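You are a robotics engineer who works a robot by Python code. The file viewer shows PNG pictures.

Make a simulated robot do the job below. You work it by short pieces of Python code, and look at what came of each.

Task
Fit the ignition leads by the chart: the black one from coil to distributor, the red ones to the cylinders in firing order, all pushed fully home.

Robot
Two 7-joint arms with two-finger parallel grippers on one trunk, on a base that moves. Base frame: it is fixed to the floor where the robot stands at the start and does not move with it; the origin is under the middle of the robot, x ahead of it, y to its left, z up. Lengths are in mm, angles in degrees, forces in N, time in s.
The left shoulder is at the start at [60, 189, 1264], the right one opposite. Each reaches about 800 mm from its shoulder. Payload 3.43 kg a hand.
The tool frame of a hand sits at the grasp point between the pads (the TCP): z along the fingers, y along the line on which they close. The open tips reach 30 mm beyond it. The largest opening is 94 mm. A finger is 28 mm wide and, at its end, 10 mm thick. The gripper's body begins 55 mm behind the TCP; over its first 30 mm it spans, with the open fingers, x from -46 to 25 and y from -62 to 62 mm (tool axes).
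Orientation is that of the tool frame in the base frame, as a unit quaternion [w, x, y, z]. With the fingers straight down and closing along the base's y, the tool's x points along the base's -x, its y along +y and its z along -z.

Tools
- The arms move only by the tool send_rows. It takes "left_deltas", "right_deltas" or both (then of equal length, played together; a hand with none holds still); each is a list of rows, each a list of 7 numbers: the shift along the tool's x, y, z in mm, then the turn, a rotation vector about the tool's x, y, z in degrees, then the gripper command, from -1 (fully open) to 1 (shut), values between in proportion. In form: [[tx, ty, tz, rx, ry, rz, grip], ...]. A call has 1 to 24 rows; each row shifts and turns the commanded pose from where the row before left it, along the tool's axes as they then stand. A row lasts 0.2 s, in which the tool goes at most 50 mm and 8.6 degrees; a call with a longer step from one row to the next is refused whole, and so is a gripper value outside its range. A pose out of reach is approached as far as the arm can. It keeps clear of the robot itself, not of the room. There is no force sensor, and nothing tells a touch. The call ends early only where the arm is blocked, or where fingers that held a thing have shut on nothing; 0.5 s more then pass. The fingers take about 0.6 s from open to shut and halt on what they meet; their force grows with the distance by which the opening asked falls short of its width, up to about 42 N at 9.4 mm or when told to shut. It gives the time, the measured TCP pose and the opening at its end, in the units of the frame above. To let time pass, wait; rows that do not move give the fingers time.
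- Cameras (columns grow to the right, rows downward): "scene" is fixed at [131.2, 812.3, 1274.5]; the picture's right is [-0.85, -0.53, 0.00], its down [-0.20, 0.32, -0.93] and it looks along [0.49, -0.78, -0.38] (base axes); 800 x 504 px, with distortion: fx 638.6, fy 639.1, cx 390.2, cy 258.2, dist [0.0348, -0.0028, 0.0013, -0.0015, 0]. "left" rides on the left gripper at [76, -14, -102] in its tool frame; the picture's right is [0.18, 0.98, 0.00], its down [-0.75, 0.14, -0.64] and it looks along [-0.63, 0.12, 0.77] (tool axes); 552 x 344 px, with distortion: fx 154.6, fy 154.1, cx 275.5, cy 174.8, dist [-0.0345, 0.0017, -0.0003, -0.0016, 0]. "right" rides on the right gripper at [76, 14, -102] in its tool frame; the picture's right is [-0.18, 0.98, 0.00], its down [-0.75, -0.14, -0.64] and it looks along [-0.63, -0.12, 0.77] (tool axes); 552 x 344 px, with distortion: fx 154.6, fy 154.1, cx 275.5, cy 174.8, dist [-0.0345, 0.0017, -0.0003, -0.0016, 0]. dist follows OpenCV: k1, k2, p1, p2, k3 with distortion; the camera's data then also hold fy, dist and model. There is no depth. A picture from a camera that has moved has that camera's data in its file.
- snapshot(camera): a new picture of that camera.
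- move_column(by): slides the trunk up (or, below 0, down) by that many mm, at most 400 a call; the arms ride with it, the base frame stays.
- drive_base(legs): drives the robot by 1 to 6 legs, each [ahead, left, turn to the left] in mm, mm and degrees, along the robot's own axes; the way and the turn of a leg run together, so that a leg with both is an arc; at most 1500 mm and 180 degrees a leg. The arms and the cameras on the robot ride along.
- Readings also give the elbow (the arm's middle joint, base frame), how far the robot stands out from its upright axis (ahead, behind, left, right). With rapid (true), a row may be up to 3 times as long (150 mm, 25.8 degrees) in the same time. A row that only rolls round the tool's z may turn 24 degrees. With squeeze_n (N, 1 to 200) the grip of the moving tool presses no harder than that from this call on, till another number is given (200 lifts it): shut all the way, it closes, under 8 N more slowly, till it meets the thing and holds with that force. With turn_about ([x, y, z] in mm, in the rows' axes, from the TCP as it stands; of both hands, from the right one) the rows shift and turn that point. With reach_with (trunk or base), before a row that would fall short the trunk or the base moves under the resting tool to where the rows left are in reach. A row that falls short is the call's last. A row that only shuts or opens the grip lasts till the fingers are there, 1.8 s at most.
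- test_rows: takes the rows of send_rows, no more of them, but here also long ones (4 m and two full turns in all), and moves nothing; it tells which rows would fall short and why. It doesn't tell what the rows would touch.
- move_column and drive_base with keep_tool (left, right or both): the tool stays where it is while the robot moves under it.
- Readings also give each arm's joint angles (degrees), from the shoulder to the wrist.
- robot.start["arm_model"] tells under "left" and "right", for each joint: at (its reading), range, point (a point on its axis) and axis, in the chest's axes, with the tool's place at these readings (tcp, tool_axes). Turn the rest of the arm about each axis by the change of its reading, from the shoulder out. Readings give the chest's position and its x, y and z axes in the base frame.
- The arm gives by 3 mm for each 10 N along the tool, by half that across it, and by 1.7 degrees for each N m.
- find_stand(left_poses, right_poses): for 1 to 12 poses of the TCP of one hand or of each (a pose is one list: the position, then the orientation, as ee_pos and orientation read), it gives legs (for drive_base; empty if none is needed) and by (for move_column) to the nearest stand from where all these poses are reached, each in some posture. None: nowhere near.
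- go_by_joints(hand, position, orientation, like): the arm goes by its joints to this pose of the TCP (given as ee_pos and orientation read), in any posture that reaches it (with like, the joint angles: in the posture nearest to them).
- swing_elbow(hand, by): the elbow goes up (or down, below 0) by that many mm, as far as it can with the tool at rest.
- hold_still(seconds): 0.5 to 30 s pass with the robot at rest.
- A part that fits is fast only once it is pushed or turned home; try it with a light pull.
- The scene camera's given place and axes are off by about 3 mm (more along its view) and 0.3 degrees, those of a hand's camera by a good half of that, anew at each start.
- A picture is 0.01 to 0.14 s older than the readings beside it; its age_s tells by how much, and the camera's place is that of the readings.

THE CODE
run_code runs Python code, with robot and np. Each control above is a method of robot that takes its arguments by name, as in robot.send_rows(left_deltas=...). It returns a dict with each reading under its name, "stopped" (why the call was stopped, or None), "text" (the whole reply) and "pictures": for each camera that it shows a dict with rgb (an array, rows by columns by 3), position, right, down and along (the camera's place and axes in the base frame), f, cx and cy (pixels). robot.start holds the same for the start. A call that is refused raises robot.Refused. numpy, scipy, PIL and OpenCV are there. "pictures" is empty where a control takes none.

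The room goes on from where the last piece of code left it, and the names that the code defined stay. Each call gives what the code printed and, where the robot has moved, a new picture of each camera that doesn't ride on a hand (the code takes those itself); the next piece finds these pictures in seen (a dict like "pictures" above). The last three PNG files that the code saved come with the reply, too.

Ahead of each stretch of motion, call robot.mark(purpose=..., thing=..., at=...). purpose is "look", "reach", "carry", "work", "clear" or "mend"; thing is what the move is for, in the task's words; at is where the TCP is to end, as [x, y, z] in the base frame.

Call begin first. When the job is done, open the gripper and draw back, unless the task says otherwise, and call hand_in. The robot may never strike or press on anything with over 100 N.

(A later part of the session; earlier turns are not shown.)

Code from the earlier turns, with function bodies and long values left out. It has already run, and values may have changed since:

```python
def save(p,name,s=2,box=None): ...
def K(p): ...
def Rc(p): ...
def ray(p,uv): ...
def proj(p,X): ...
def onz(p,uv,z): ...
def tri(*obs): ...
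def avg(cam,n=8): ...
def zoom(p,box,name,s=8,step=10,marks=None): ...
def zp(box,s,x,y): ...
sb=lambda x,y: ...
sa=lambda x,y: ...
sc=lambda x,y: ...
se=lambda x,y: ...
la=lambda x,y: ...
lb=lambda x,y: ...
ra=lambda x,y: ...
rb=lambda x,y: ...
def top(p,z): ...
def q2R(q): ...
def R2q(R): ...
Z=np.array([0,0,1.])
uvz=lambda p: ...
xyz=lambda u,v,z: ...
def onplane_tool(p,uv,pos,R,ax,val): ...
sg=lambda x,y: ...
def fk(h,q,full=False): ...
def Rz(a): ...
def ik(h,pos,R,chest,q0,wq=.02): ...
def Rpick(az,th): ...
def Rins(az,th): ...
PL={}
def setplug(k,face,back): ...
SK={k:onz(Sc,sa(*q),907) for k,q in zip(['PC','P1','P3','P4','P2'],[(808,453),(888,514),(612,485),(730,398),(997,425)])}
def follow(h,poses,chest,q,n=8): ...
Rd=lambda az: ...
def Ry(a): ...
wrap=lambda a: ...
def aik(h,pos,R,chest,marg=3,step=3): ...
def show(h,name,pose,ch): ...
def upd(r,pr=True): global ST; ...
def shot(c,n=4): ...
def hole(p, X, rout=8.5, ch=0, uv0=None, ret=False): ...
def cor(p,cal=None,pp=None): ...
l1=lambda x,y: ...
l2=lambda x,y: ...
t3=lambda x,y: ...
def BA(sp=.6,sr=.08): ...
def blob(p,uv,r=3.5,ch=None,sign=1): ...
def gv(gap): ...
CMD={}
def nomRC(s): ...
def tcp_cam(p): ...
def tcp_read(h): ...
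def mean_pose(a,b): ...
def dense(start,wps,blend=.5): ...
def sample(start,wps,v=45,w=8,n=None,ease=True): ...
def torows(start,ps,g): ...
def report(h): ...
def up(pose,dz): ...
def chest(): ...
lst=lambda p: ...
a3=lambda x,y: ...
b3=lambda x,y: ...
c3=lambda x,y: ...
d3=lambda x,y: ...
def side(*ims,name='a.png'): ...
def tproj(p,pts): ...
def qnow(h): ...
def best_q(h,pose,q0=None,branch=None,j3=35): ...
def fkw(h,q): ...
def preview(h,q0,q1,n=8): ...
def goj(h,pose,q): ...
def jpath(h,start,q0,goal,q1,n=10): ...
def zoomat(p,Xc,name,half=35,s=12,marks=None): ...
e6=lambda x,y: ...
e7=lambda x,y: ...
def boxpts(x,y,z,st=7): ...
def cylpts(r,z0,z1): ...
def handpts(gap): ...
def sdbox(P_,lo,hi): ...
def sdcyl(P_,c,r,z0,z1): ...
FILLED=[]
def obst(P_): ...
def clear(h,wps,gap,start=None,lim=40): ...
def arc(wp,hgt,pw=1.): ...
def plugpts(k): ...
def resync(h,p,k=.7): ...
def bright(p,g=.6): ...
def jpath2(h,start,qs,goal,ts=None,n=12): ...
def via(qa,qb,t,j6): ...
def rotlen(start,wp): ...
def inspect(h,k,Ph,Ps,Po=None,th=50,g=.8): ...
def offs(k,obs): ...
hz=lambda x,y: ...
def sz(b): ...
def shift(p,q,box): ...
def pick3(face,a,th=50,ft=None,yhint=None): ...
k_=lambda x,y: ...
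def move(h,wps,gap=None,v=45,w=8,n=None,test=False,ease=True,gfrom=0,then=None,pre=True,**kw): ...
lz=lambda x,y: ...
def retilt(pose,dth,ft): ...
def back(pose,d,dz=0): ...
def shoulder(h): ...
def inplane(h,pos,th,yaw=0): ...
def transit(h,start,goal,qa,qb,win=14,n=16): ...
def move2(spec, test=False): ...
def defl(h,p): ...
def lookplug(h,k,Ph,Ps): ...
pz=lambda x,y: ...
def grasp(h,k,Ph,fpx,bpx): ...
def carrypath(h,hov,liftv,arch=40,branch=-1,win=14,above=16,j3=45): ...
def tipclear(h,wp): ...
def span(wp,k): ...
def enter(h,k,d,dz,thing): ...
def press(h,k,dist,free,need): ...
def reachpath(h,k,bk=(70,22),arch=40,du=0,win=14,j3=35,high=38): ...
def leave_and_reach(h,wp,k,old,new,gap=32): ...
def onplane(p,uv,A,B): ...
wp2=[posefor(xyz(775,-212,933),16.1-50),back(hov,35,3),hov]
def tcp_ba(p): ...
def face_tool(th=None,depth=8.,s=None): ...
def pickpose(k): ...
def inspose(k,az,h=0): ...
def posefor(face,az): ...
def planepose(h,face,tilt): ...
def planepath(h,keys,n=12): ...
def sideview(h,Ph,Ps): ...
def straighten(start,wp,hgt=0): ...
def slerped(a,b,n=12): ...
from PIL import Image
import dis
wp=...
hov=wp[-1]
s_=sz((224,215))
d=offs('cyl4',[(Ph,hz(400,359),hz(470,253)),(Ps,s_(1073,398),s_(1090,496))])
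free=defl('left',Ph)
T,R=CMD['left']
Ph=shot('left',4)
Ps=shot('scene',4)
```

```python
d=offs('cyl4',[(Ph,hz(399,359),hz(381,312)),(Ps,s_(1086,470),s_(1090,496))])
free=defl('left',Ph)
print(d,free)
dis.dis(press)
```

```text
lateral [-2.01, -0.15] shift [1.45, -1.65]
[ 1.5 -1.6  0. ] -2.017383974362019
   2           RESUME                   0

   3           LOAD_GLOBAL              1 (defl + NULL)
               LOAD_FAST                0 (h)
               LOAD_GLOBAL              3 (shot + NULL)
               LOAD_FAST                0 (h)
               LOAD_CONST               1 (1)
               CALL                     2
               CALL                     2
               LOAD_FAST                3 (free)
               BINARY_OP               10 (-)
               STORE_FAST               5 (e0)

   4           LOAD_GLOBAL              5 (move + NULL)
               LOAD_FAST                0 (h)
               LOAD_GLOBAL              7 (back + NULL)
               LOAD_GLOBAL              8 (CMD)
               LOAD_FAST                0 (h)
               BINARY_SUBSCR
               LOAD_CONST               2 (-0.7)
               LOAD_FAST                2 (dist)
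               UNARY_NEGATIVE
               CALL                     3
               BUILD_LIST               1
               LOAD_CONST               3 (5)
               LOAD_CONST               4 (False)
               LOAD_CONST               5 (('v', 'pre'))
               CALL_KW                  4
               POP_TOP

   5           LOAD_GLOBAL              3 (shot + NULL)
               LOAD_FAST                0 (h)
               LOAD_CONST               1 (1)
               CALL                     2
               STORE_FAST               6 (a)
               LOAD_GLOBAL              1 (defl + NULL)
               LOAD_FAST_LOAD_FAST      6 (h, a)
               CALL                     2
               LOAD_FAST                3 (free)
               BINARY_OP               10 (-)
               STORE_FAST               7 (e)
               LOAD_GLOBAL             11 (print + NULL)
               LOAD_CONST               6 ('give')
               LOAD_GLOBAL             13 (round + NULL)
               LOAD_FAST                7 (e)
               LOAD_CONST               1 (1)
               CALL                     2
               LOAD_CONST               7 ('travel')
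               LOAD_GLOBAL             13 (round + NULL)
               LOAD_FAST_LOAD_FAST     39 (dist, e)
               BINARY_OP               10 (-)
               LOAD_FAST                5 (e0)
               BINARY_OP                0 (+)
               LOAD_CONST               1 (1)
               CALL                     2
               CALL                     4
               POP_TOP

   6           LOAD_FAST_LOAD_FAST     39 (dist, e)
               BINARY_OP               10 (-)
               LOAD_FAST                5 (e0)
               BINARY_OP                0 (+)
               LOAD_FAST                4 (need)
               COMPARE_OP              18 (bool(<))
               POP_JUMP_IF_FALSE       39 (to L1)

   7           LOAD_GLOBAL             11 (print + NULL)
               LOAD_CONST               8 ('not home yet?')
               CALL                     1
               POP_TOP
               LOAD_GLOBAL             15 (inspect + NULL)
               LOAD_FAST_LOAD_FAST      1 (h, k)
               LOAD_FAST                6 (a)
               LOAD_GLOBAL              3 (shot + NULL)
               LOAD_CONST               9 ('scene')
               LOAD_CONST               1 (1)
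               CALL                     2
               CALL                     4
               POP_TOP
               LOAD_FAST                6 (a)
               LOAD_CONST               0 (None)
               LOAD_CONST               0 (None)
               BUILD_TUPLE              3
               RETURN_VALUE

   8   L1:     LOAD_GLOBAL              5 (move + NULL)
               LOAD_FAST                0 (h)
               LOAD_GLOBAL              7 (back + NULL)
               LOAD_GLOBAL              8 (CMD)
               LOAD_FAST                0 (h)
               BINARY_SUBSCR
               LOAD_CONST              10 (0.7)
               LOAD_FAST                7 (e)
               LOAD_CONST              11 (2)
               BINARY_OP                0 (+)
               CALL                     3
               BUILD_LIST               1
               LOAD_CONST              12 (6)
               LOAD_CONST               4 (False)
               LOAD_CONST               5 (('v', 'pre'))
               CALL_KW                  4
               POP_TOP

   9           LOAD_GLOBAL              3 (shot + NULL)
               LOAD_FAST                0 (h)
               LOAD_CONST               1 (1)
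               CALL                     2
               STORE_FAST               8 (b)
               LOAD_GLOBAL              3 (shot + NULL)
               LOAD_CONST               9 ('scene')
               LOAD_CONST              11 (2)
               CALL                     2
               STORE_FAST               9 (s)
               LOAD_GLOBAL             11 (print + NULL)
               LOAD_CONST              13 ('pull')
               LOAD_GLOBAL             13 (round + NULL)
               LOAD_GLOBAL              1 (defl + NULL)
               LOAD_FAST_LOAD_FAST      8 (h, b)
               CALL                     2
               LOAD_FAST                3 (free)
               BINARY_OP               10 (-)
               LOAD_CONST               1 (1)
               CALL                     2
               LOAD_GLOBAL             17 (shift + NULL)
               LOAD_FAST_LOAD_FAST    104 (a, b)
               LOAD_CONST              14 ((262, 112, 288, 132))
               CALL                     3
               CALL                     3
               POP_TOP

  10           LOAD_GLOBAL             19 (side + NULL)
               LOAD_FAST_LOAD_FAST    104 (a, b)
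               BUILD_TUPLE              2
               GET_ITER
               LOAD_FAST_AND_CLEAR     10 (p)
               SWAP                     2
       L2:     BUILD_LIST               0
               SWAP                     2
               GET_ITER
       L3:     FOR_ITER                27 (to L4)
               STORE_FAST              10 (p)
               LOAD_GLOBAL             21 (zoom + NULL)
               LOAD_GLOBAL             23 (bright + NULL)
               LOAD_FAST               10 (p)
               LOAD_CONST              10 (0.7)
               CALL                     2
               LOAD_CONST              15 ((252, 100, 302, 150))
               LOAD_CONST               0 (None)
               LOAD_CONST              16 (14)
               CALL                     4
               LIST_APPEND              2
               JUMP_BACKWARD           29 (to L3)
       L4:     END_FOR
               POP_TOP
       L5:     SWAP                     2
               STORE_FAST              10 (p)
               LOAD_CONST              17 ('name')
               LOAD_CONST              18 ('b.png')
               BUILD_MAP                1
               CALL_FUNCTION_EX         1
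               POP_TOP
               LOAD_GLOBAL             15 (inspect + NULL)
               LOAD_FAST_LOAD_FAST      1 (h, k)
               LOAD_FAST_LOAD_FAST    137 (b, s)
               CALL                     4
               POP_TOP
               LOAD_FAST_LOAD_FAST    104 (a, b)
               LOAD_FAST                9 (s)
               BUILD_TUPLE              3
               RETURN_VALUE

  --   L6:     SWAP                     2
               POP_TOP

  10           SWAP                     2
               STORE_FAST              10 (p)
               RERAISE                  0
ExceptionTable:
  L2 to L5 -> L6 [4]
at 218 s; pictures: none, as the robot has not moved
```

```python
a,s=enter('left','cyl4',d,11,'red lead 4, cylinder end')
print(defl('left',a)-free)
inspect('left','cyl4',a,s)
```

```text
left t 219.5 pos [797.4 124.  947.3] err [ 0.1 -2.3  1.2] rot [-0.1 -0.3  0. ] gap 15.5 q [-4.5, 20.1, 58.0, 73.3, 0.0, -21.8, -0.1] chest 1152.1
[ 0.1 -2.2  0.1]
2.661718603450936
scene box 224 215
at 220 s; pictures: scene, a.png
```

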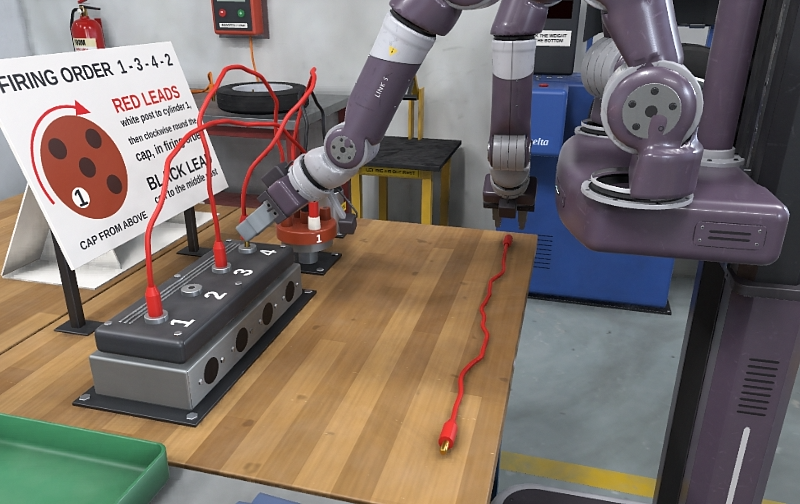

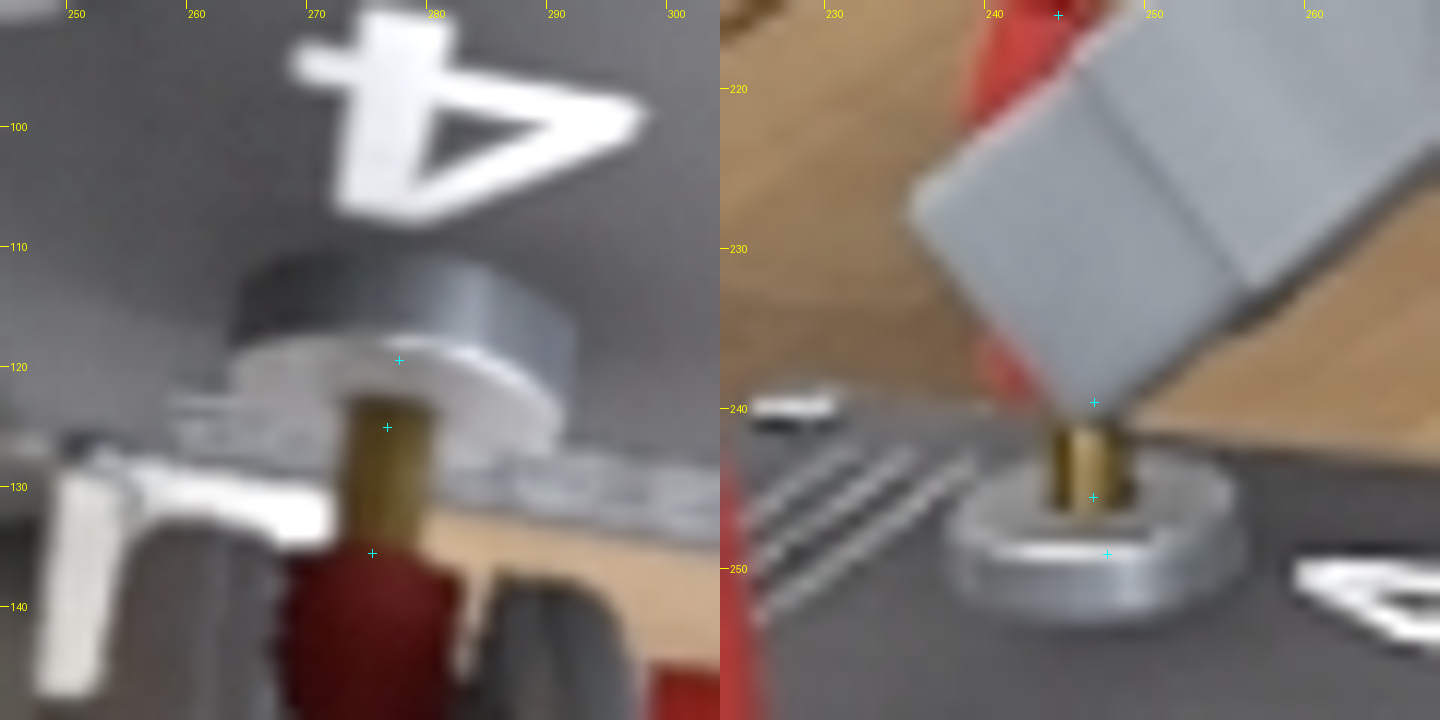

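```python
a,b,s=press('left','cyl4',19.5,free,10.5)
```

```text
left t 220.9 pos [799.3 123.8 932.1] err [ 1.3 -2.6  5.5] rot [ 0.1 -1.2 -0.1] gap 15.5 q [-4.3, 22.6, 58.8, 71.9, -0.8, -24.5, 0.6] chest 1151.8
give 8.4 travel 13.8
left t 221.6 pos [799.4 124.  932.3] err [ 2.1 -2.3 -4.7] rot [ 0.1 -0.2  0.1] gap 15.5 q [-4.5, 22.0, 58.4, 72.4, -0.1, -23.0, 0.1] chest 1149.9
pull -1.6 (0.25, -0.75, 0.988)
scene box 224 215
at 222 s; pictures: scene, b.png, a.png
```

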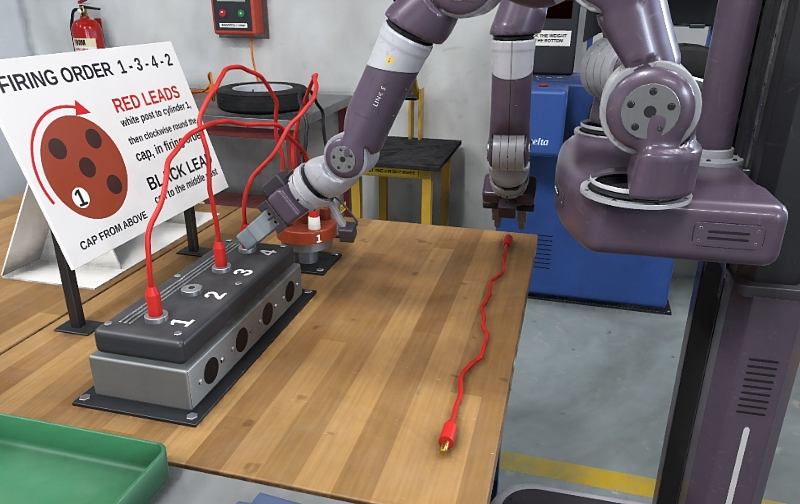

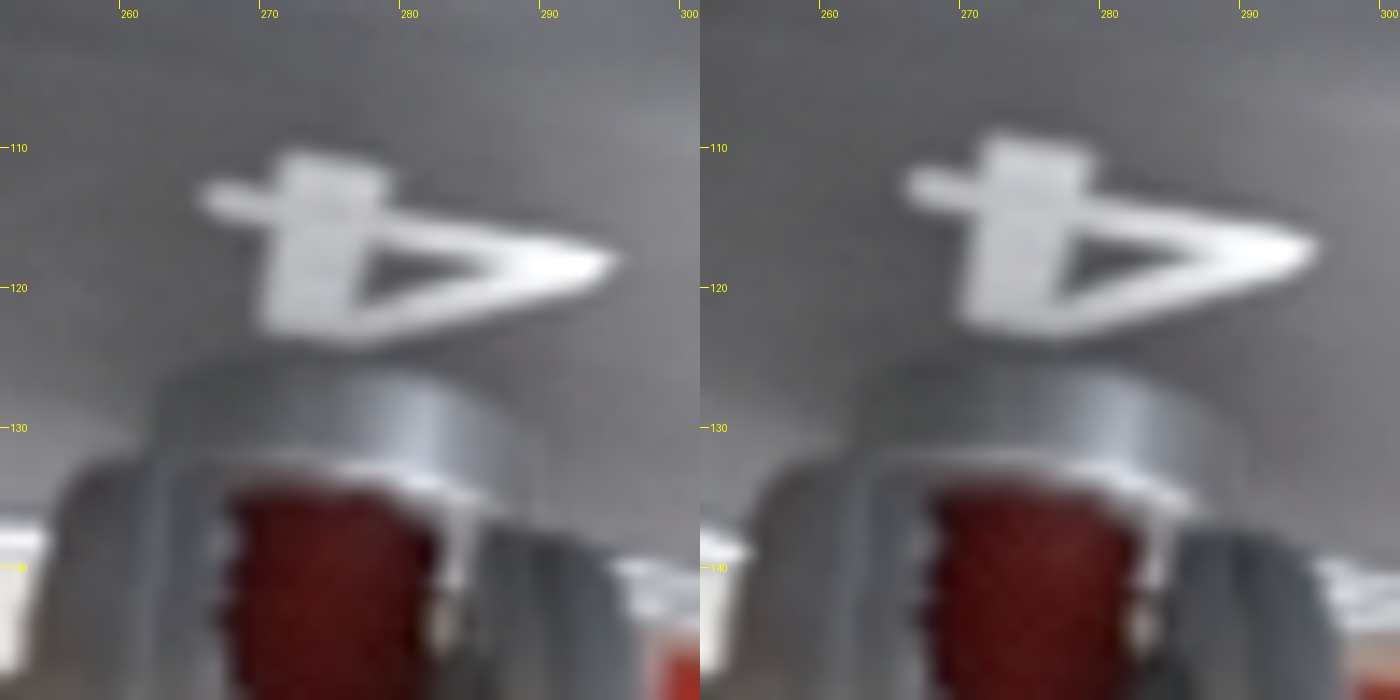

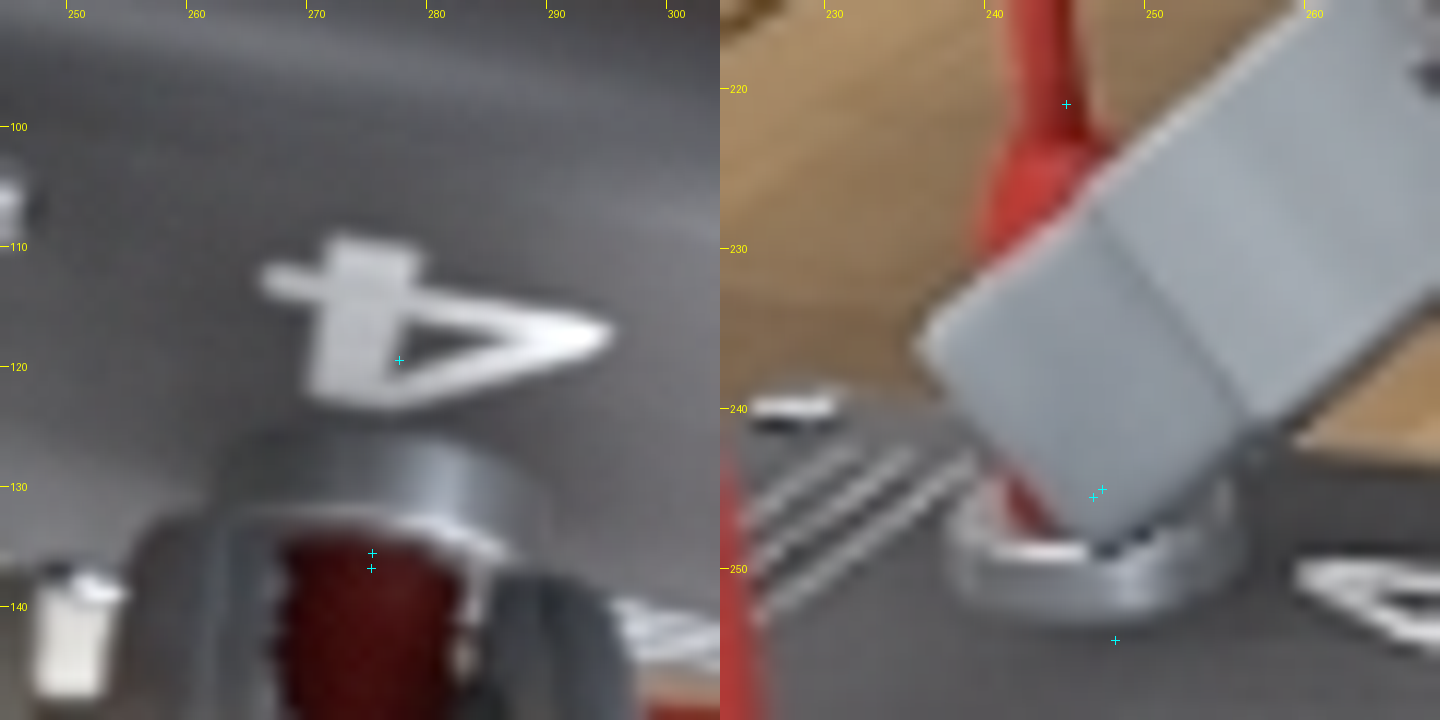

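```python
FILLED.append('cyl4') if isinstance(FILLED,list) else FILLED.add('cyl4')
r1=back(up(CMD['left'],-1.8),70,22)
wpL=[r1]+planepath('left',[(750,-101,928,49),(660,-62,950,28),(560,8,955,7),(512,42,950,0)])
print(move('left',wpL,gap=36,test=True)); clear('left',wpL,36)
for p in wpL[::2]: print(np.round(uvz(p[0])), np.round(p[1][:,2],2))
Ph=shot('right',3);Ps=shot('scene',3)
lookplug('right','D2',Ph,Ps)
```

```text
11 every row is in reach
True
{'engine': (10.1, 'fing', '1/24'), 'plugcyl3': (38.2, 'fing', '1/24'), 'plugcyl4': (5.9, 'fing', '1/24')}
[731. -97. 957.] [ 0.7  0.2 -0.6]
[708. -93. 969.] [ 0.7  0.2 -0.7]
[671. -74. 983.] [ 0.5  0.2 -0.8]
[634. -51. 990.] [ 0.4  0.1 -0.9]
[598. -21. 993.] [ 0.2  0.1 -1. ]
[561.  12. 993.] [ 0.1  0.1 -1. ]
[520.  46. 988.] [ 0.  0. -1.]
scene box 478 197
at 222 s; pictures: scene, a.png, h.png
```

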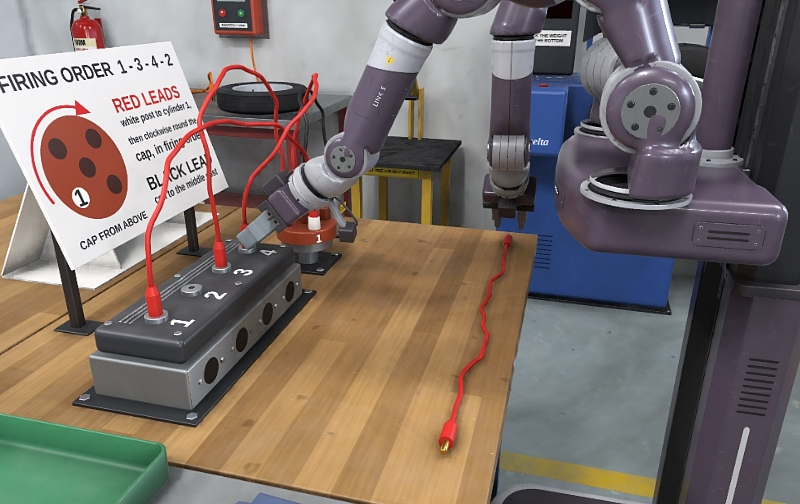

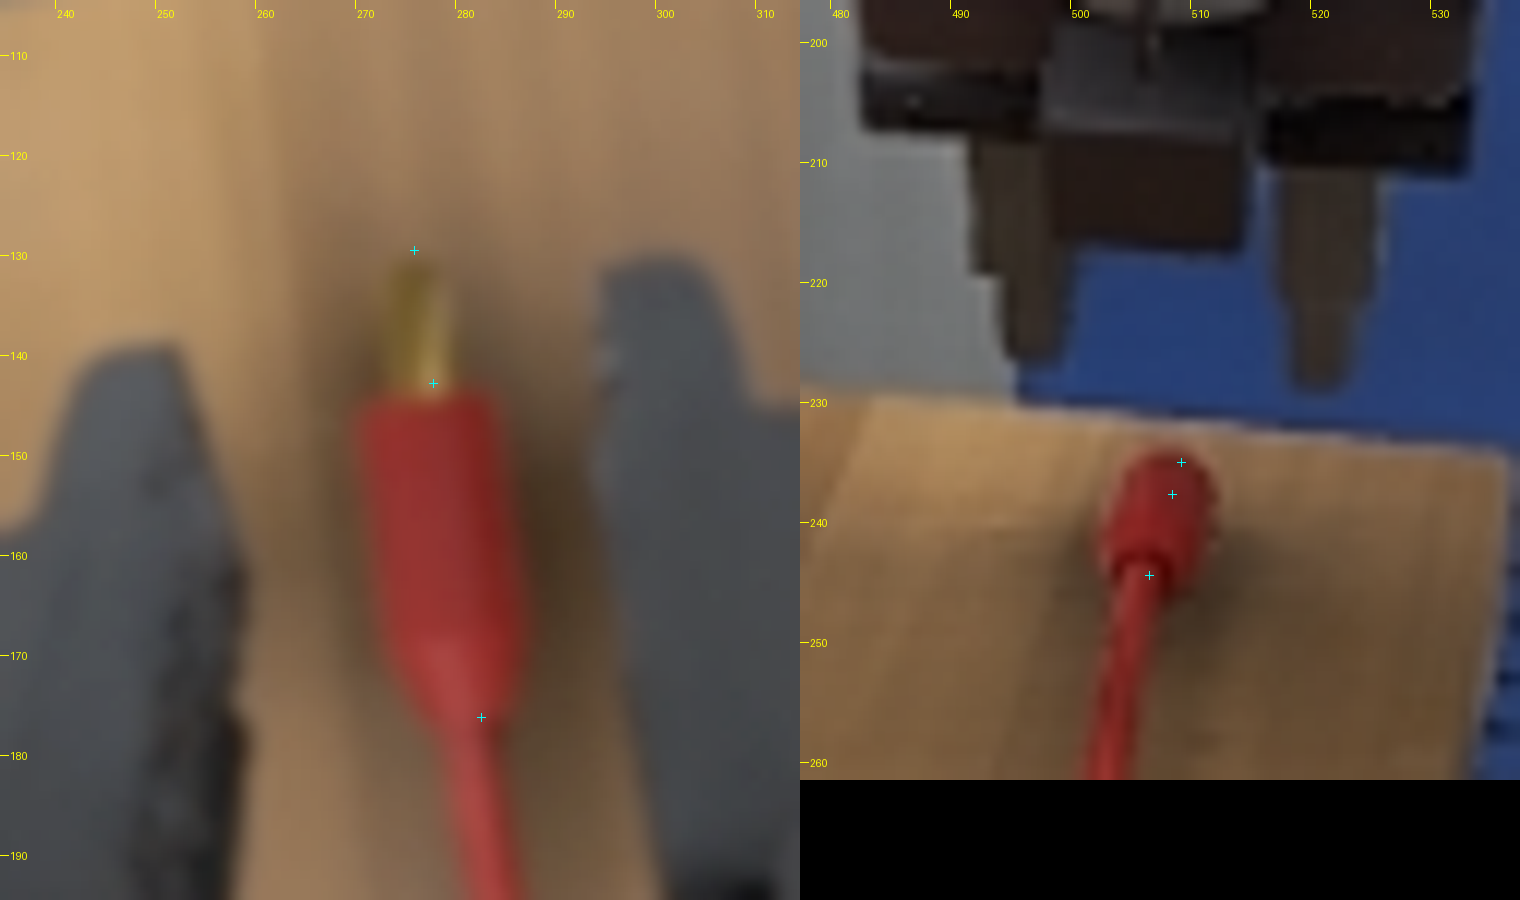

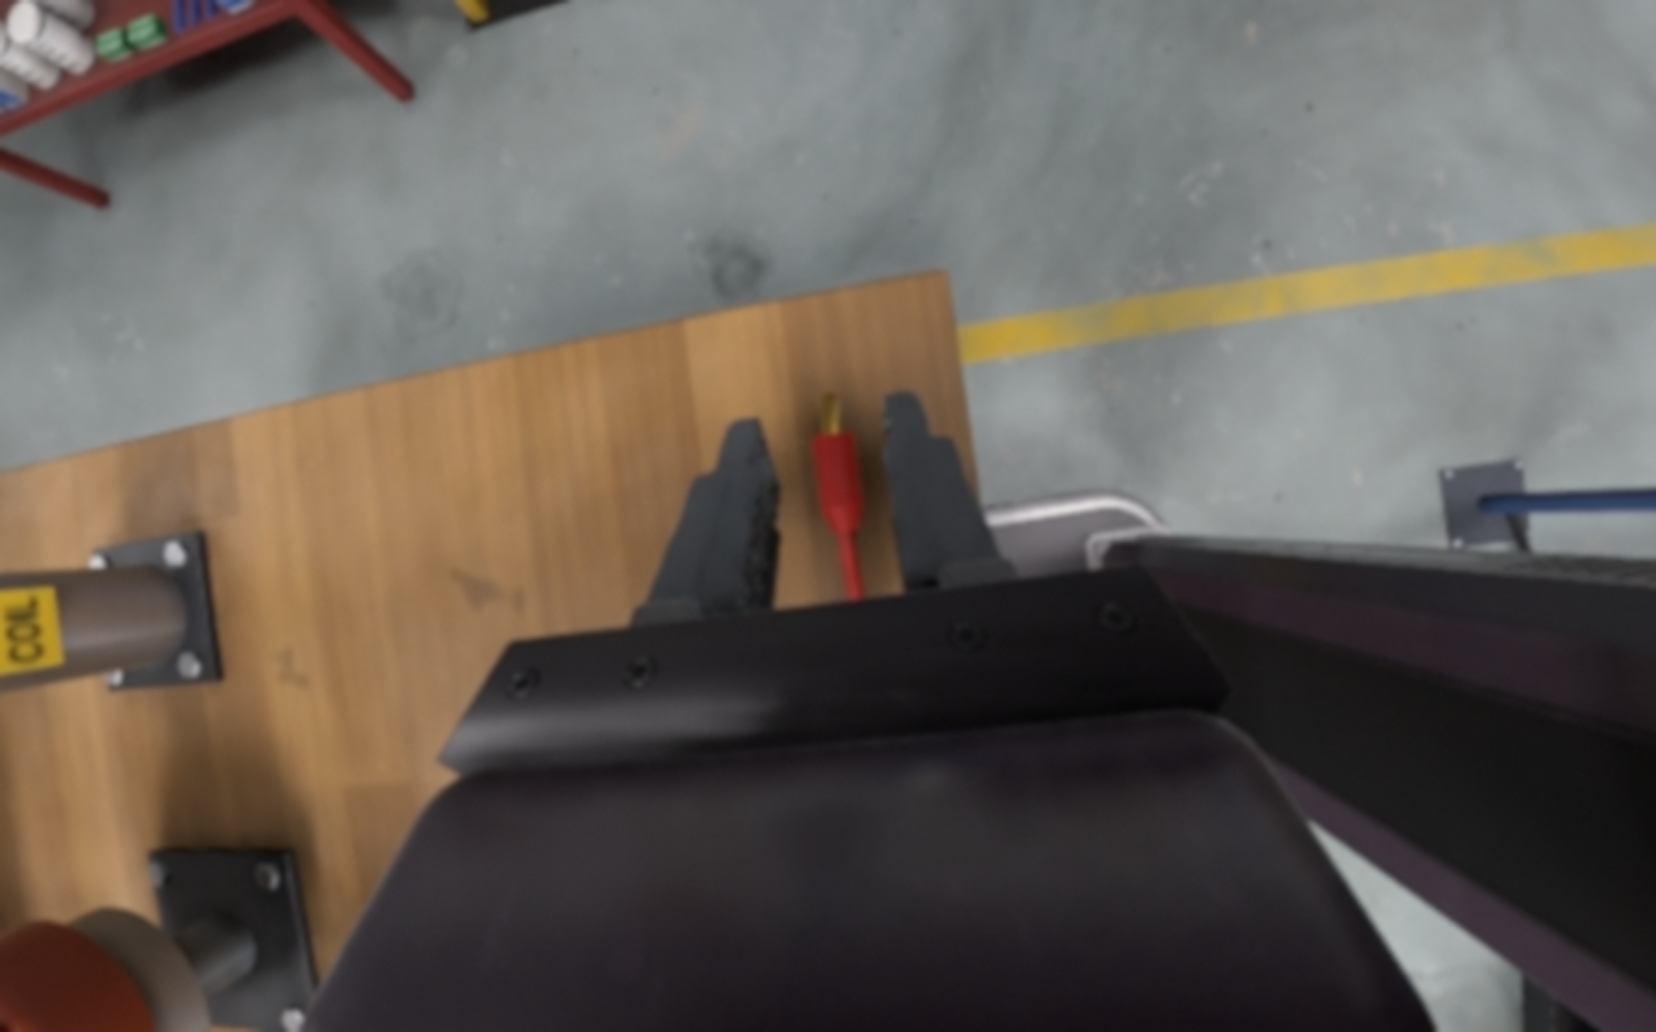

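```python
robot.mark(purpose='clear',thing='red lead 4, cylinder end',at=lst(wpL[-1][0]))
move('left',[up(CMD['left'],-1.8)],gap=32,n=2)
move('left',wpL,gap=36,gfrom=3)
Ps=shot('scene',4)
Image.fromarray(np.asarray(Ps['rgb']).astype(np.uint8)).crop((130,150,370,340)).resize((1440,1140),Image.LANCZOS).save('s.png')
Ph=shot('right',3)
lookplug('right','D2',Ph,Ps)
```

```text
left t 222.6 pos [797.3 124.3 934.5] err [ 0.  -2.  -0.7] rot [-0.1 -0.  -0. ] gap 31.5 q [-4.4, 21.8, 58.4, 72.6, -0.3, -22.9, 0.2] chest 1151.7
left t 225.3 pos [486.8 187.5 984.6] err [-0.2 -0.9 -2.9] rot [-0.  -0.3 -0.1] gap 36.7 q [24.0, -6.1, 47.2, 108.7, -0.1, 29.9, -0.1] chest 1152.8
scene box 478 197
at 225 s; pictures: scene, s.png, a.png, h.png
```

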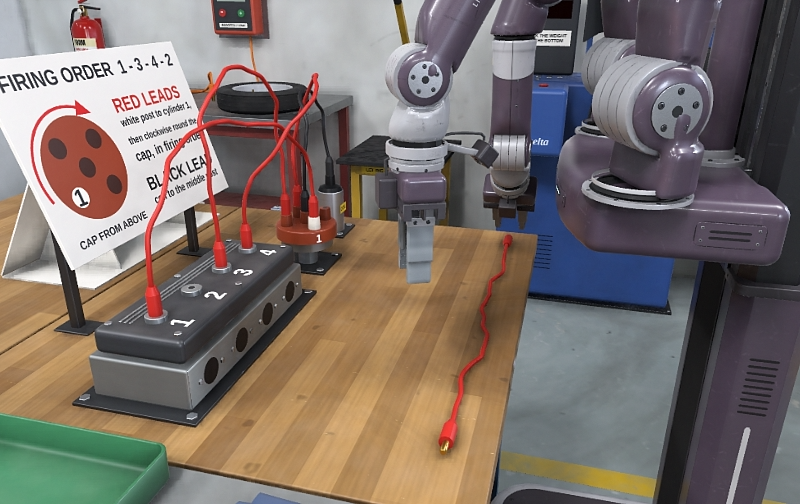

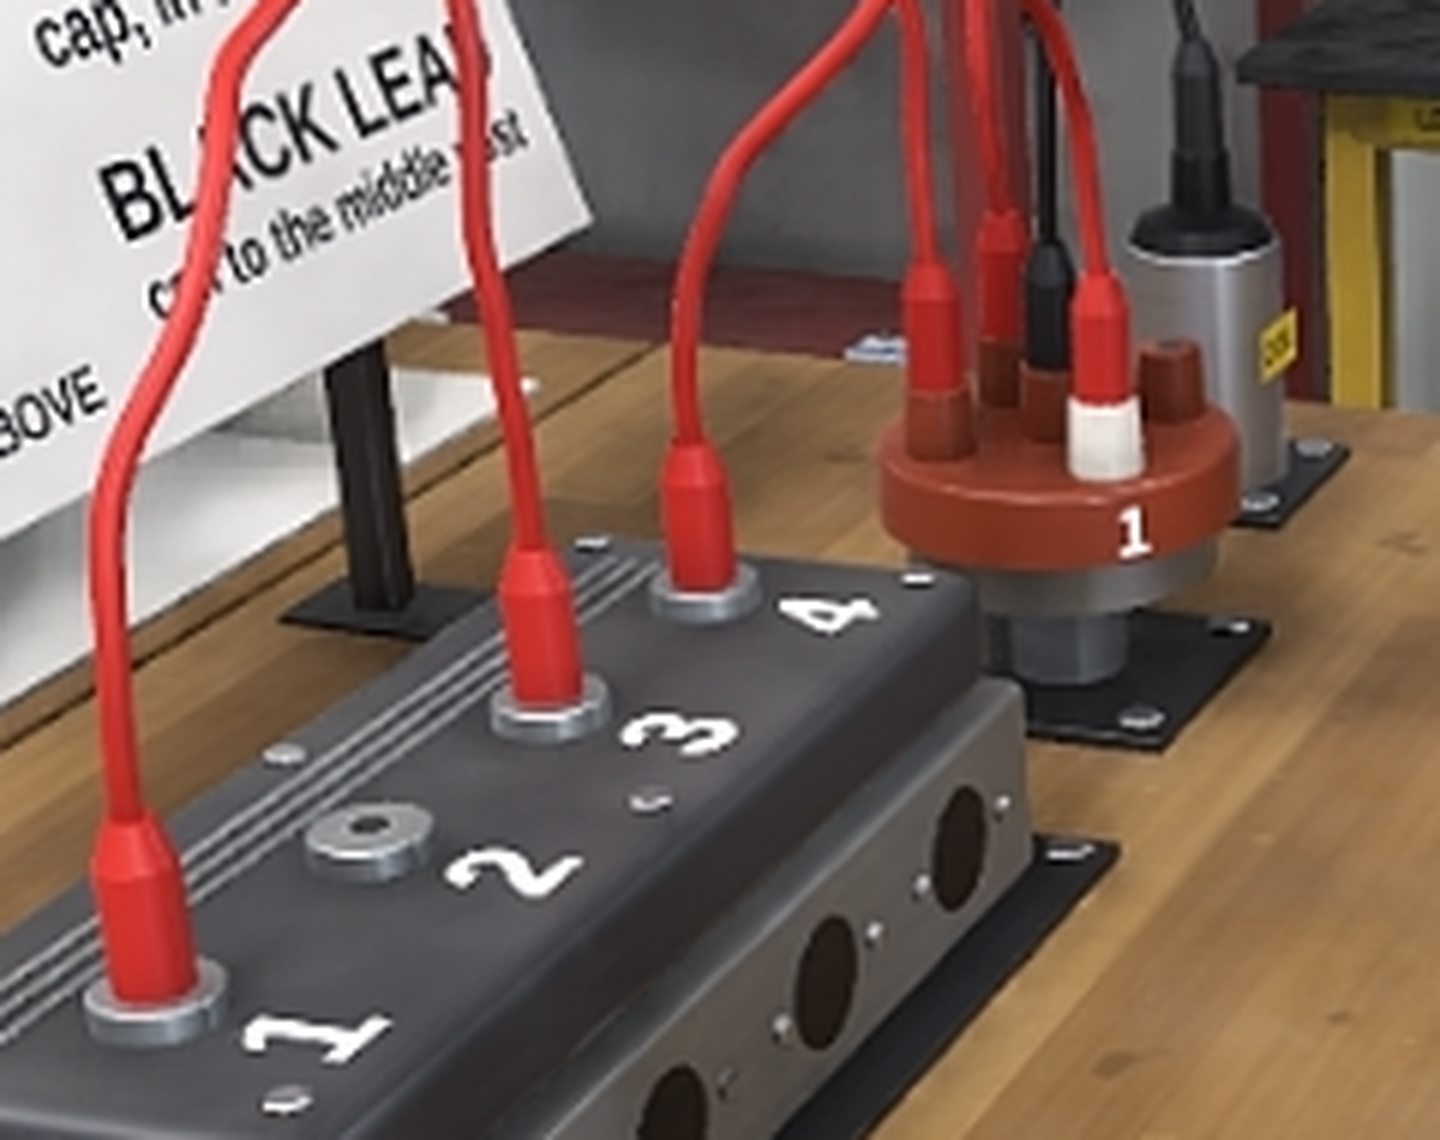

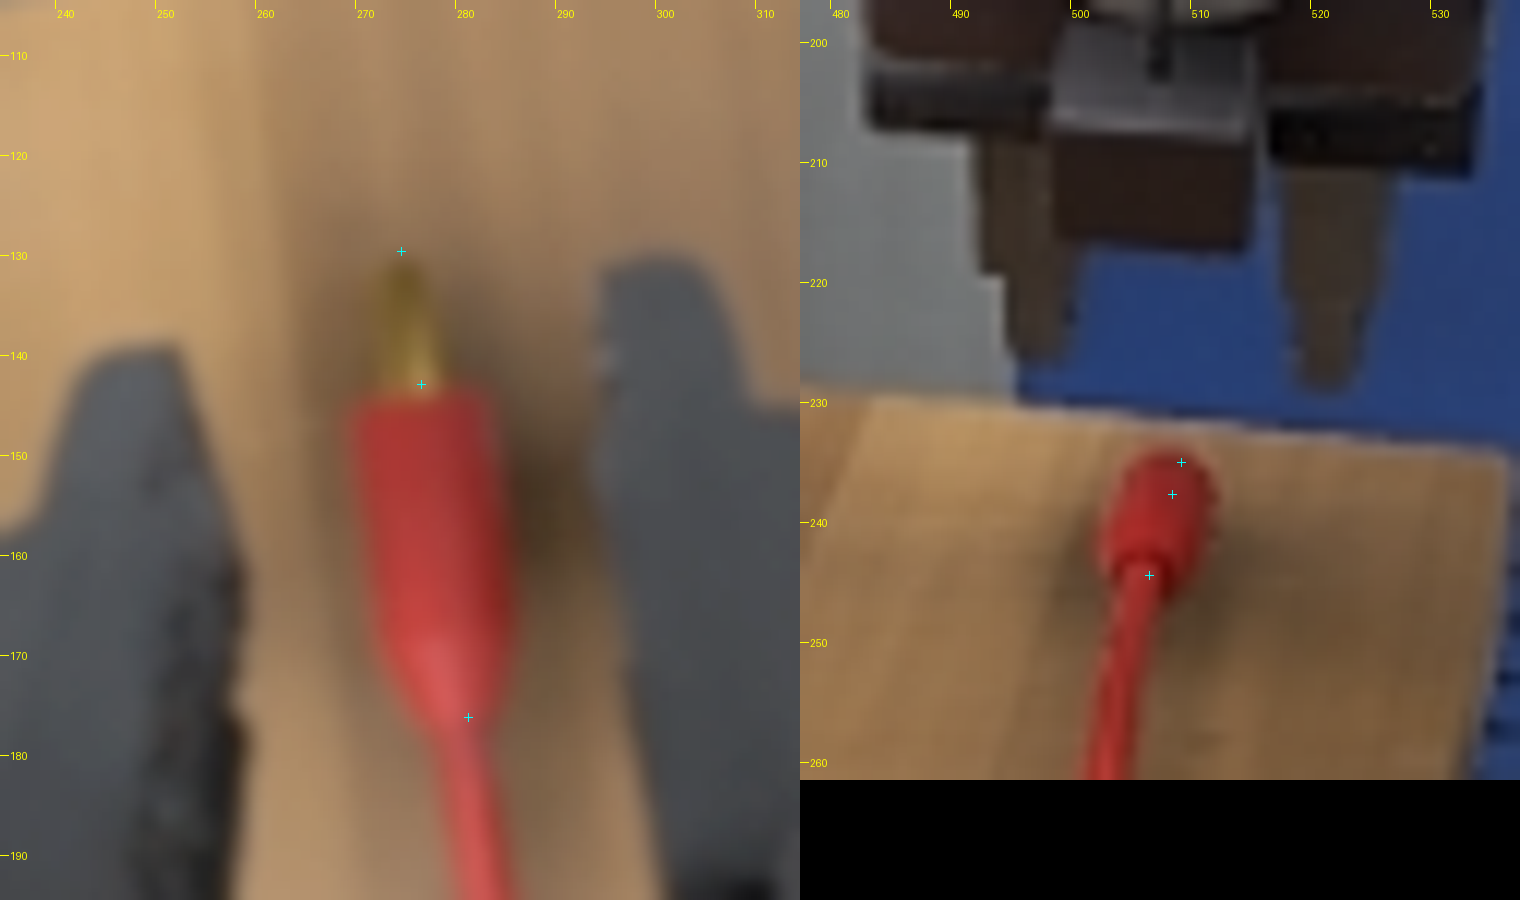

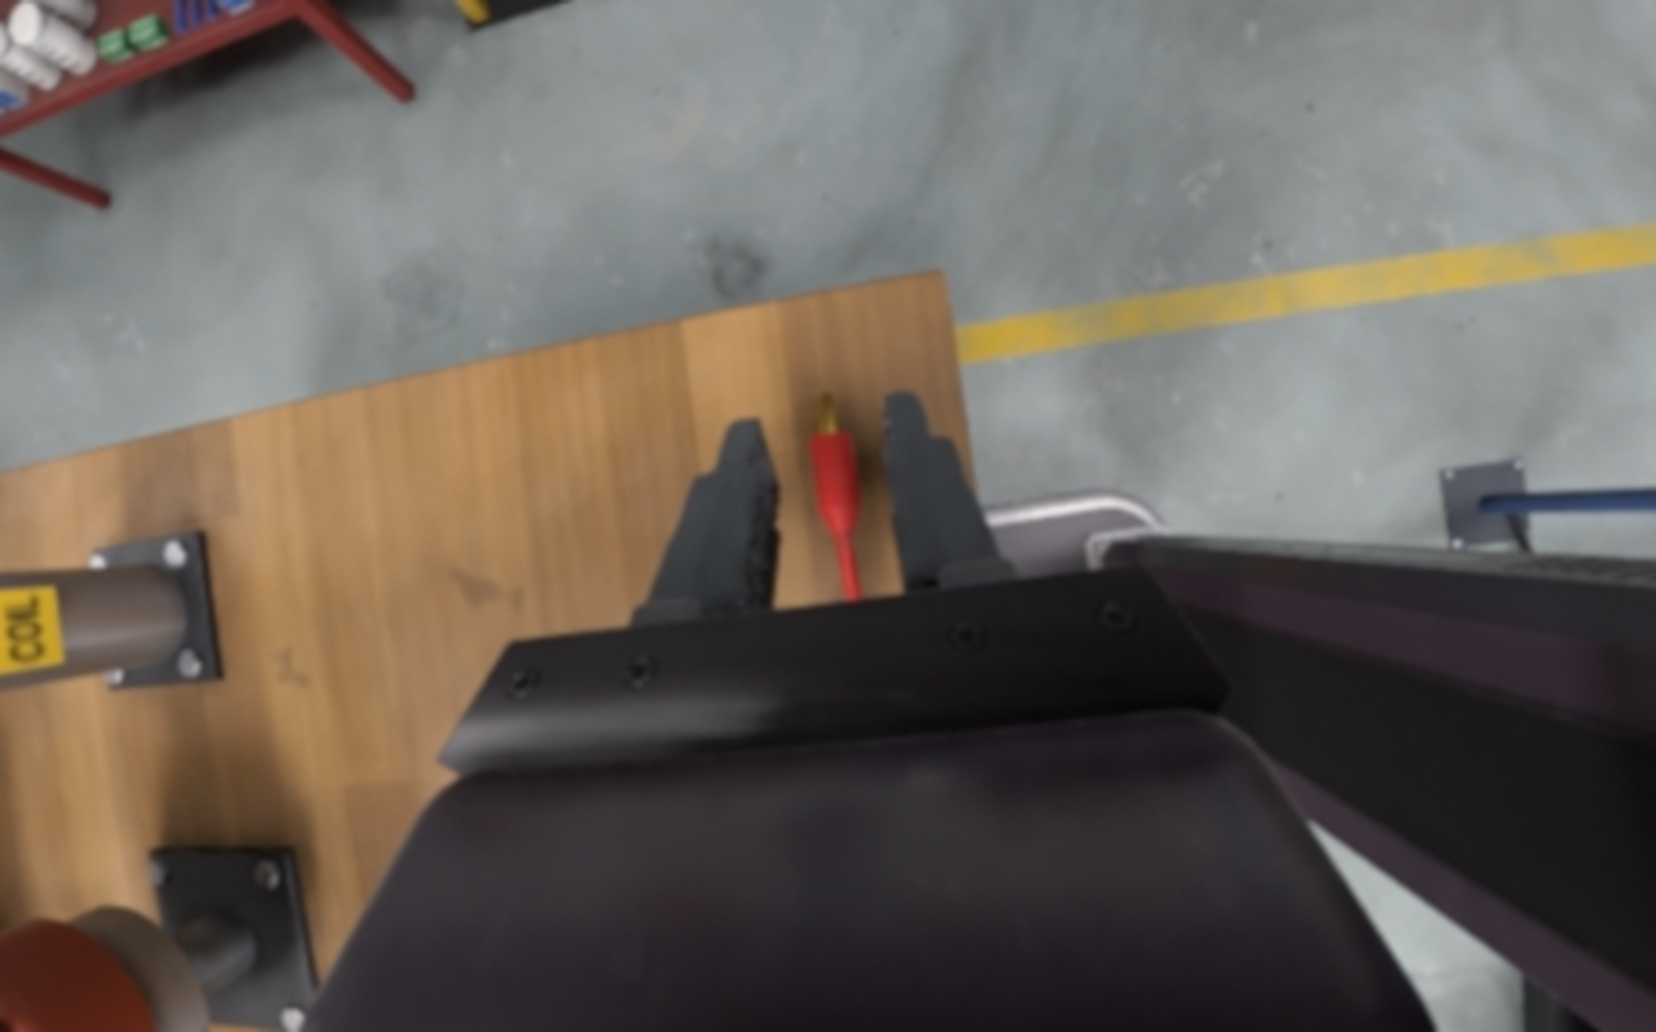

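```python
robot.mark(purpose='reach',thing='red lead 2, distributor end',at=lst(pickpose('D2')[0]))
r=grasp('right','D2',Ph,(418,403),(461,733))
Ph=shot('right',3)
resync('right',Ph)
T,R=CMD['right']
for az in (40,48,56):
    hov=inspose('P2',az,h=26)
    print('az',az)
    clear('right',[inspose('P2',az)],26,start=hov)
    wp=carrypath('right',hov,xyz(10,8,45),40)
    print(move('right',wp,test=True,then=[up(hov,-38)]))
    clear('right',wp,15); tipclear('right',wp)
    for p in wp[::3]: print(np.round(uvz(p[0])), np.round(p[1][:,2],2))
```

```text
(array([ 575.7, -360.5,  809.3]), np.float64(-74.05632759365372))
right t 226.4 pos [ 566.9 -331.1  832.8] err [-0.7 -0.2  0.5] rot [-0.1  0.3 -0.2] gap 36.2 q [-31.2, 13.0, 80.7, 90.7, -61.1, 37.9, 5.6] chest 1152.8
right t 227.0 pos [ 566.5 -328.8  833. ] err [-1.1  2.1  0.7] rot [-0.5  0.   0.2] gap 15.4 q [-31.0, 13.3, 80.3, 90.5, -60.6, 37.9, 5.3] chest 1152.8
az 40
{'cap': (25.2, 'fing', '3/3'), 'posts': (5.0, 'fing', '3/3'), 'plugPC': (18.8, 'fing', '2/3'), 'plugP1': (20.9, 'fing', '2/3'), 'plugP4': (32.5, 'fing', '2/3')}
[-31.   3.  78.  95. -53.  42.  -5.] [ -8.  15.  51.  90. -23. -27.  12.]
17 every row is in reach
True
{'table': (7.5, 'fing', '1/35'), 'posts': (27.8, 'fing', '35/35'), 'plugPC': (20.5, 'fing', '35/35'), 'plugP1': (27.1, 'fing', '35/35'), 'plugP4': (33.7, 'fing', '35/35')}
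tip {'table': 13.1, 'cap': 30.0, 'posts': 9.7, 'plugPC': 29.4}
[ 463. -466.  877.] [ 0.2 -0.6 -0.8]
[ 486. -418.  888.] [ 0.1 -0.4 -0.9]
[ 518. -368.  896.] [ 0.  -0.1 -1. ]
[ 587. -341.  908.] [ 0.1  0.1 -1. ]
[ 675. -340.  932.] [ 0.4  0.2 -0.9]
[ 741. -332.  965.] [ 0.6  0.4 -0.7]
az 48
{'cap': (25.2, 'fing', '3/3'), 'posts': (5.0, 'fing', '3/3'), 'plugPC': (20.7, 'fing', '2/3'), 'plugP1': (21.8, 'fing', '2/3'), 'plugP4': (29.4, 'fing', '3/3')}
[-31.   3.  78.  95. -53.  42.  -5.] [ -5.  18.  46.  91. -42. -29.  21.]
17 every row is in reach
True
{'table': (7.6, 'fing', '1/35'), 'posts': (27.8, 'fing', '35/35'), 'plugPC': (21.9, 'fing', '35/35'), 'plugP1': (27.3, 'fing', '35/35'), 'plugP4': (31.6, 'fing', '35/35')}
tip {'table': 13.2, 'cap': 29.9, 'posts': 9.7, 'plugPC': 29.4}
[ 463. -466.  877.] [ 0.2 -0.6 -0.8]
[ 488. -416.  887.] [ 0.1 -0.4 -0.9]
[ 523. -365.  895.] [-0.  -0.1 -1. ]
[ 607. -348.  911.] [ 0.2  0.1 -1. ]
[ 701. -356.  941.] [ 0.5  0.3 -0.8]
[ 747. -336.  967.] [ 0.5  0.5 -0.7]
az 56
{'cap': (25.2, 'fing', '3/3'), 'posts': (5.0, 'fing', '3/3'), 'plugPC': (22.7, 'fing', '2/3'), 'plugP1': (23.5, 'fing', '2/3'), 'plugP4': (26.5, 'fing', '2/3')}
[-31.   3.  78.  95. -53.  42.  -5.] [ -1.  21.  44.  89. -59. -32.  29.]
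17 every row is in reach
True
{'table': (7.5, 'fing', '1/36'), 'posts': (27.8, 'fing', '36/36'), 'plugPC': (23.0, 'fing', '36/36'), 'plugP1': (28.1, 'fing', '36/36'), 'plugP4': (29.8, 'fing', '36/36')}
tip {'table': 13.2, 'cap': 28.5, 'posts': 9.7, 'plugPC': 29.4}
[ 463. -466.  877.] [ 0.2 -0.6 -0.8]
[ 491. -413.  885.] [ 0.1 -0.4 -0.9]
[ 531. -359.  894.] [-0. -0. -1.]
[ 633. -352.  916.] [ 0.3  0.2 -0.9]
[ 716. -355.  945.] [ 0.5  0.3 -0.8]
[ 752. -337.  968.] [ 0.4  0.6 -0.7]
at 227 s; pictures: scene
```

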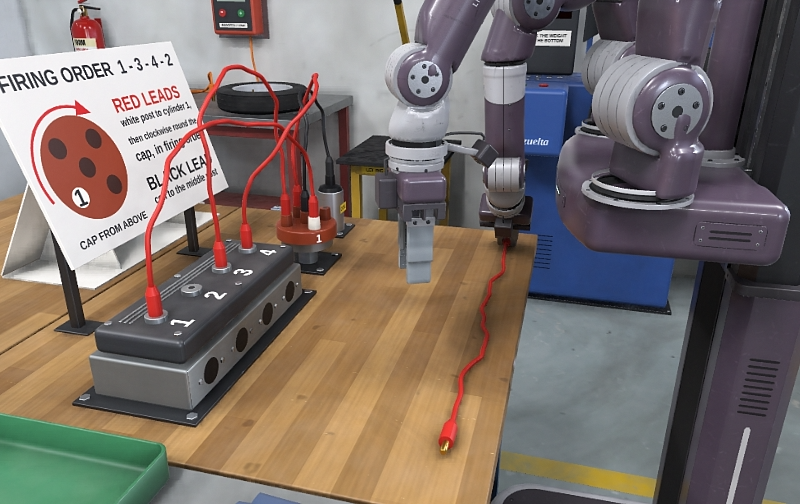

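```python
hov=inspose('P2',46,h=26)
wp0=carrypath('right',hov,xyz(12,4,45),40)
span(wp0,'D1')
wp1=straighten(CMD['right'],wp0,30)
span(wp1,'D1')
print(move('right',wp1,test=True,then=[up(hov,-38)])); clear('right',wp1,15); tipclear('right',wp1)
for p in wp1[::2]: print(np.round(uvz(p[0])), np.round(p[1][:,2],2))
c=uvz(SK['P2'])
wp2=[(T+xyz(12,4,45),R)]+planepath('right',[(535,-452,915,-6),(620,-412,940,18),(690,-378,950,40)],8)+[back(hov,22,12),hov]
span(wp2,'D1')
print(move('right',wp2,test=True,then=[up(hov,-38)])); clear('right',wp2,15); tipclear('right',wp2)
for p in wp2: print(np.round(uvz(p[0])), np.round(p[1][:,2],2), round(np.degrees(np.arctan2(-p[1][0,1],p[1][1,1]))))
```

```text
[-30.   3.  78.  95. -54.  42.  -5.] [ -6.  17.  48.  91. -38. -29.  19.]
Traceback (most recent call last):
  File "code107", line 3, in <module>
    span(wp0,'D1')
    ~~~~^^^^^^^^^^
  File "code59", line 4, in span
    def span(wp,k): f,a=face_tool(50);print('span',[int(np.linalg.norm(p+R@(f-40*a)-SK[k]-40*Z)) for p,R in wp])
                                                                                    ~~^^^
KeyError: 'D1'
at 227 s; pictures: none, as the robot has not moved
```

```python
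def span2(wp,k):
    f,a=face_tool(50); print('span',[int(np.linalg.norm(p+R@(f-40*a)-PL[k][0])) for p,R in [CMD['right']]+list(wp)])
span2(wp0,'D1')
wp1=straighten(CMD['right'],wp0,30)
span2(wp1,'D1')
print(move('right',wp1,test=True,then=[up(hov,-38)])); clear('right',wp1,15); tipclear('right',wp1)
for p in wp1[::2]: print(np.round(uvz(p[0])), np.round(p[1][:,2],2), round(np.degrees(np.arctan2(-p[1][0,1],p[1][1,1]))))
c=uvz(SK['P2'])
wp2=[(T+xyz(12,4,45),R)]+planepath('right',[(535,-452,915,-6),(620,-412,940,18),(690,-378,950,40)],8)+[back(hov,22,12),hov]
span2(wp2,'D1')
print(move('right',wp2,test=True,then=[up(hov,-38)])); clear('right',wp2,15); tipclear('right',wp2)
for p in wp2: print(np.round(uvz(p[0])), np.round(p[1][:,2],2), round(np.degrees(np.arctan2(-p[1][0,1],p[1][1,1]))))
```

```text
span [632, 630, 612, 595, 577, 560, 544, 529, 518, 523, 533, 547, 565, 585, 594, 599, 606, 614, 610]
span [632, 622, 614, 607, 602, 598, 596, 595, 596, 595, 594, 594, 594, 595, 597, 601, 604, 608, 610]
17 every row is in reach
True
{'table': (3.7, 'fing', '1/33'), 'posts': (27.8, 'fing', '33/33'), 'plugPC': (21.7, 'fing', '33/33'), 'plugP1': (27.2, 'fing', '33/33'), 'plugP4': (32.1, 'fing', '33/33')}
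tip {'table': 10.7, 'cap': 31.6, 'posts': 9.2, 'plugPC': 29.4}
[ 472. -464.  844.] [ 0.2 -0.6 -0.8] 106
[ 510. -448.  873.] [ 0.1 -0.5 -0.9] 98
[ 548. -434.  899.] [ 0.  -0.3 -1. ] 90
[ 585. -421.  921.] [-0.  -0.1 -1. ] 82
[ 618. -406.  938.] [ 0.1  0.1 -1. ] 74
[ 647. -388.  950.] [ 0.3  0.2 -0.9] 65
[ 675. -370.  956.] [ 0.5  0.3 -0.8] 54
[ 708. -355.  960.] [ 0.5  0.4 -0.8] 49
[ 742. -341.  961.] [ 0.5  0.6 -0.6] 46
span [632, 630, 643, 638, 634, 631, 629, 627, 625, 624, 612, 610]
23 every row is in reach
True
{'table': (7.4, 'fing', '1/47'), 'posts': (27.8, 'fing', '47/47'), 'plugPC': (21.7, 'fing', '47/47'), 'plugP1': (27.2, 'fing', '47/47'), 'plugP4': (32.1, 'fing', '47/47')}
tip {'table': 13.1, 'cap': 33.1, 'posts': 9.7, 'plugPC': 29.4}
[ 465. -470.  877.] [ 0.2 -0.6 -0.8] 106
[ 548. -452.  951.] [-0.1 -0.  -1. ] 17
[ 567. -441.  961.] [ 0.  0. -1.] 19
[ 585. -431.  969.] [ 0.1  0.  -1. ] 21
[ 603. -420.  975.] [ 0.2  0.1 -1. ] 22
[ 621. -410.  979.] [ 0.3  0.1 -0.9] 24
[ 638. -400.  982.] [ 0.4  0.2 -0.9] 25
[ 656. -391.  984.] [ 0.5  0.2 -0.8] 26
[ 673. -381.  985.] [ 0.6  0.3 -0.8] 27
[ 741. -342.  974.] [ 0.5  0.6 -0.6] 46
[ 760. -331.  962.] [ 0.5  0.6 -0.6] 46
at 227 s; pictures: scene
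```

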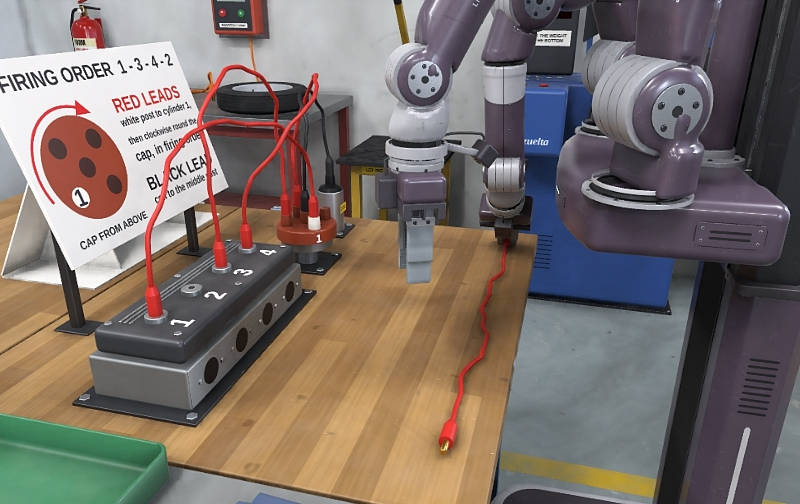

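```python
wp=[]
n=len(wp1)
for i,(p,Rr) in enumerate(wp1):
    dz=[14,14,11,8,6,5][i] if i<6 else (0 if i==n-1 else 6)
    wp.append((p+dz*Z,Rr))
ok=move('right',wp,test=True,then=[up(hov,-38)])
clear('right',wp,15); tipclear('right',wp)
if ok:
    robot.mark(purpose='carry',thing='red lead 2, distributor end',at=lst(up(hov,-26)[0]))
    r=move('right',wp,then=[up(hov,-38)])
    Ph=shot('right',4);Ps=shot('scene',4)
    inspect('right','P2',Ph,Ps)
    sideview('right',Ph,Ps)
```

```text
17 every row is in reach
{'table': (6.3, 'fing', '1/33'), 'posts': (27.8, 'fing', '33/33'), 'plugPC': (21.7, 'fing', '33/33'), 'plugP1': (27.2, 'fing', '33/33'), 'plugP4': (32.1, 'fing', '33/33')}
tip {'table': 12.3, 'cap': 33.1, 'posts': 9.7, 'plugPC': 29.4}
right t 231.1 pos [ 823.3 -105.9  965.7] err [1.2 1.2 3.6] rot [ 0.2 -0.  -0.2] gap 15.3 q [-5.9, -2.9, 87.3, 57.7, 120.6, 19.2, -136.6] chest 1150.2
scene box 302 176
at 234 s; pictures: scene, a.png, c.png
```

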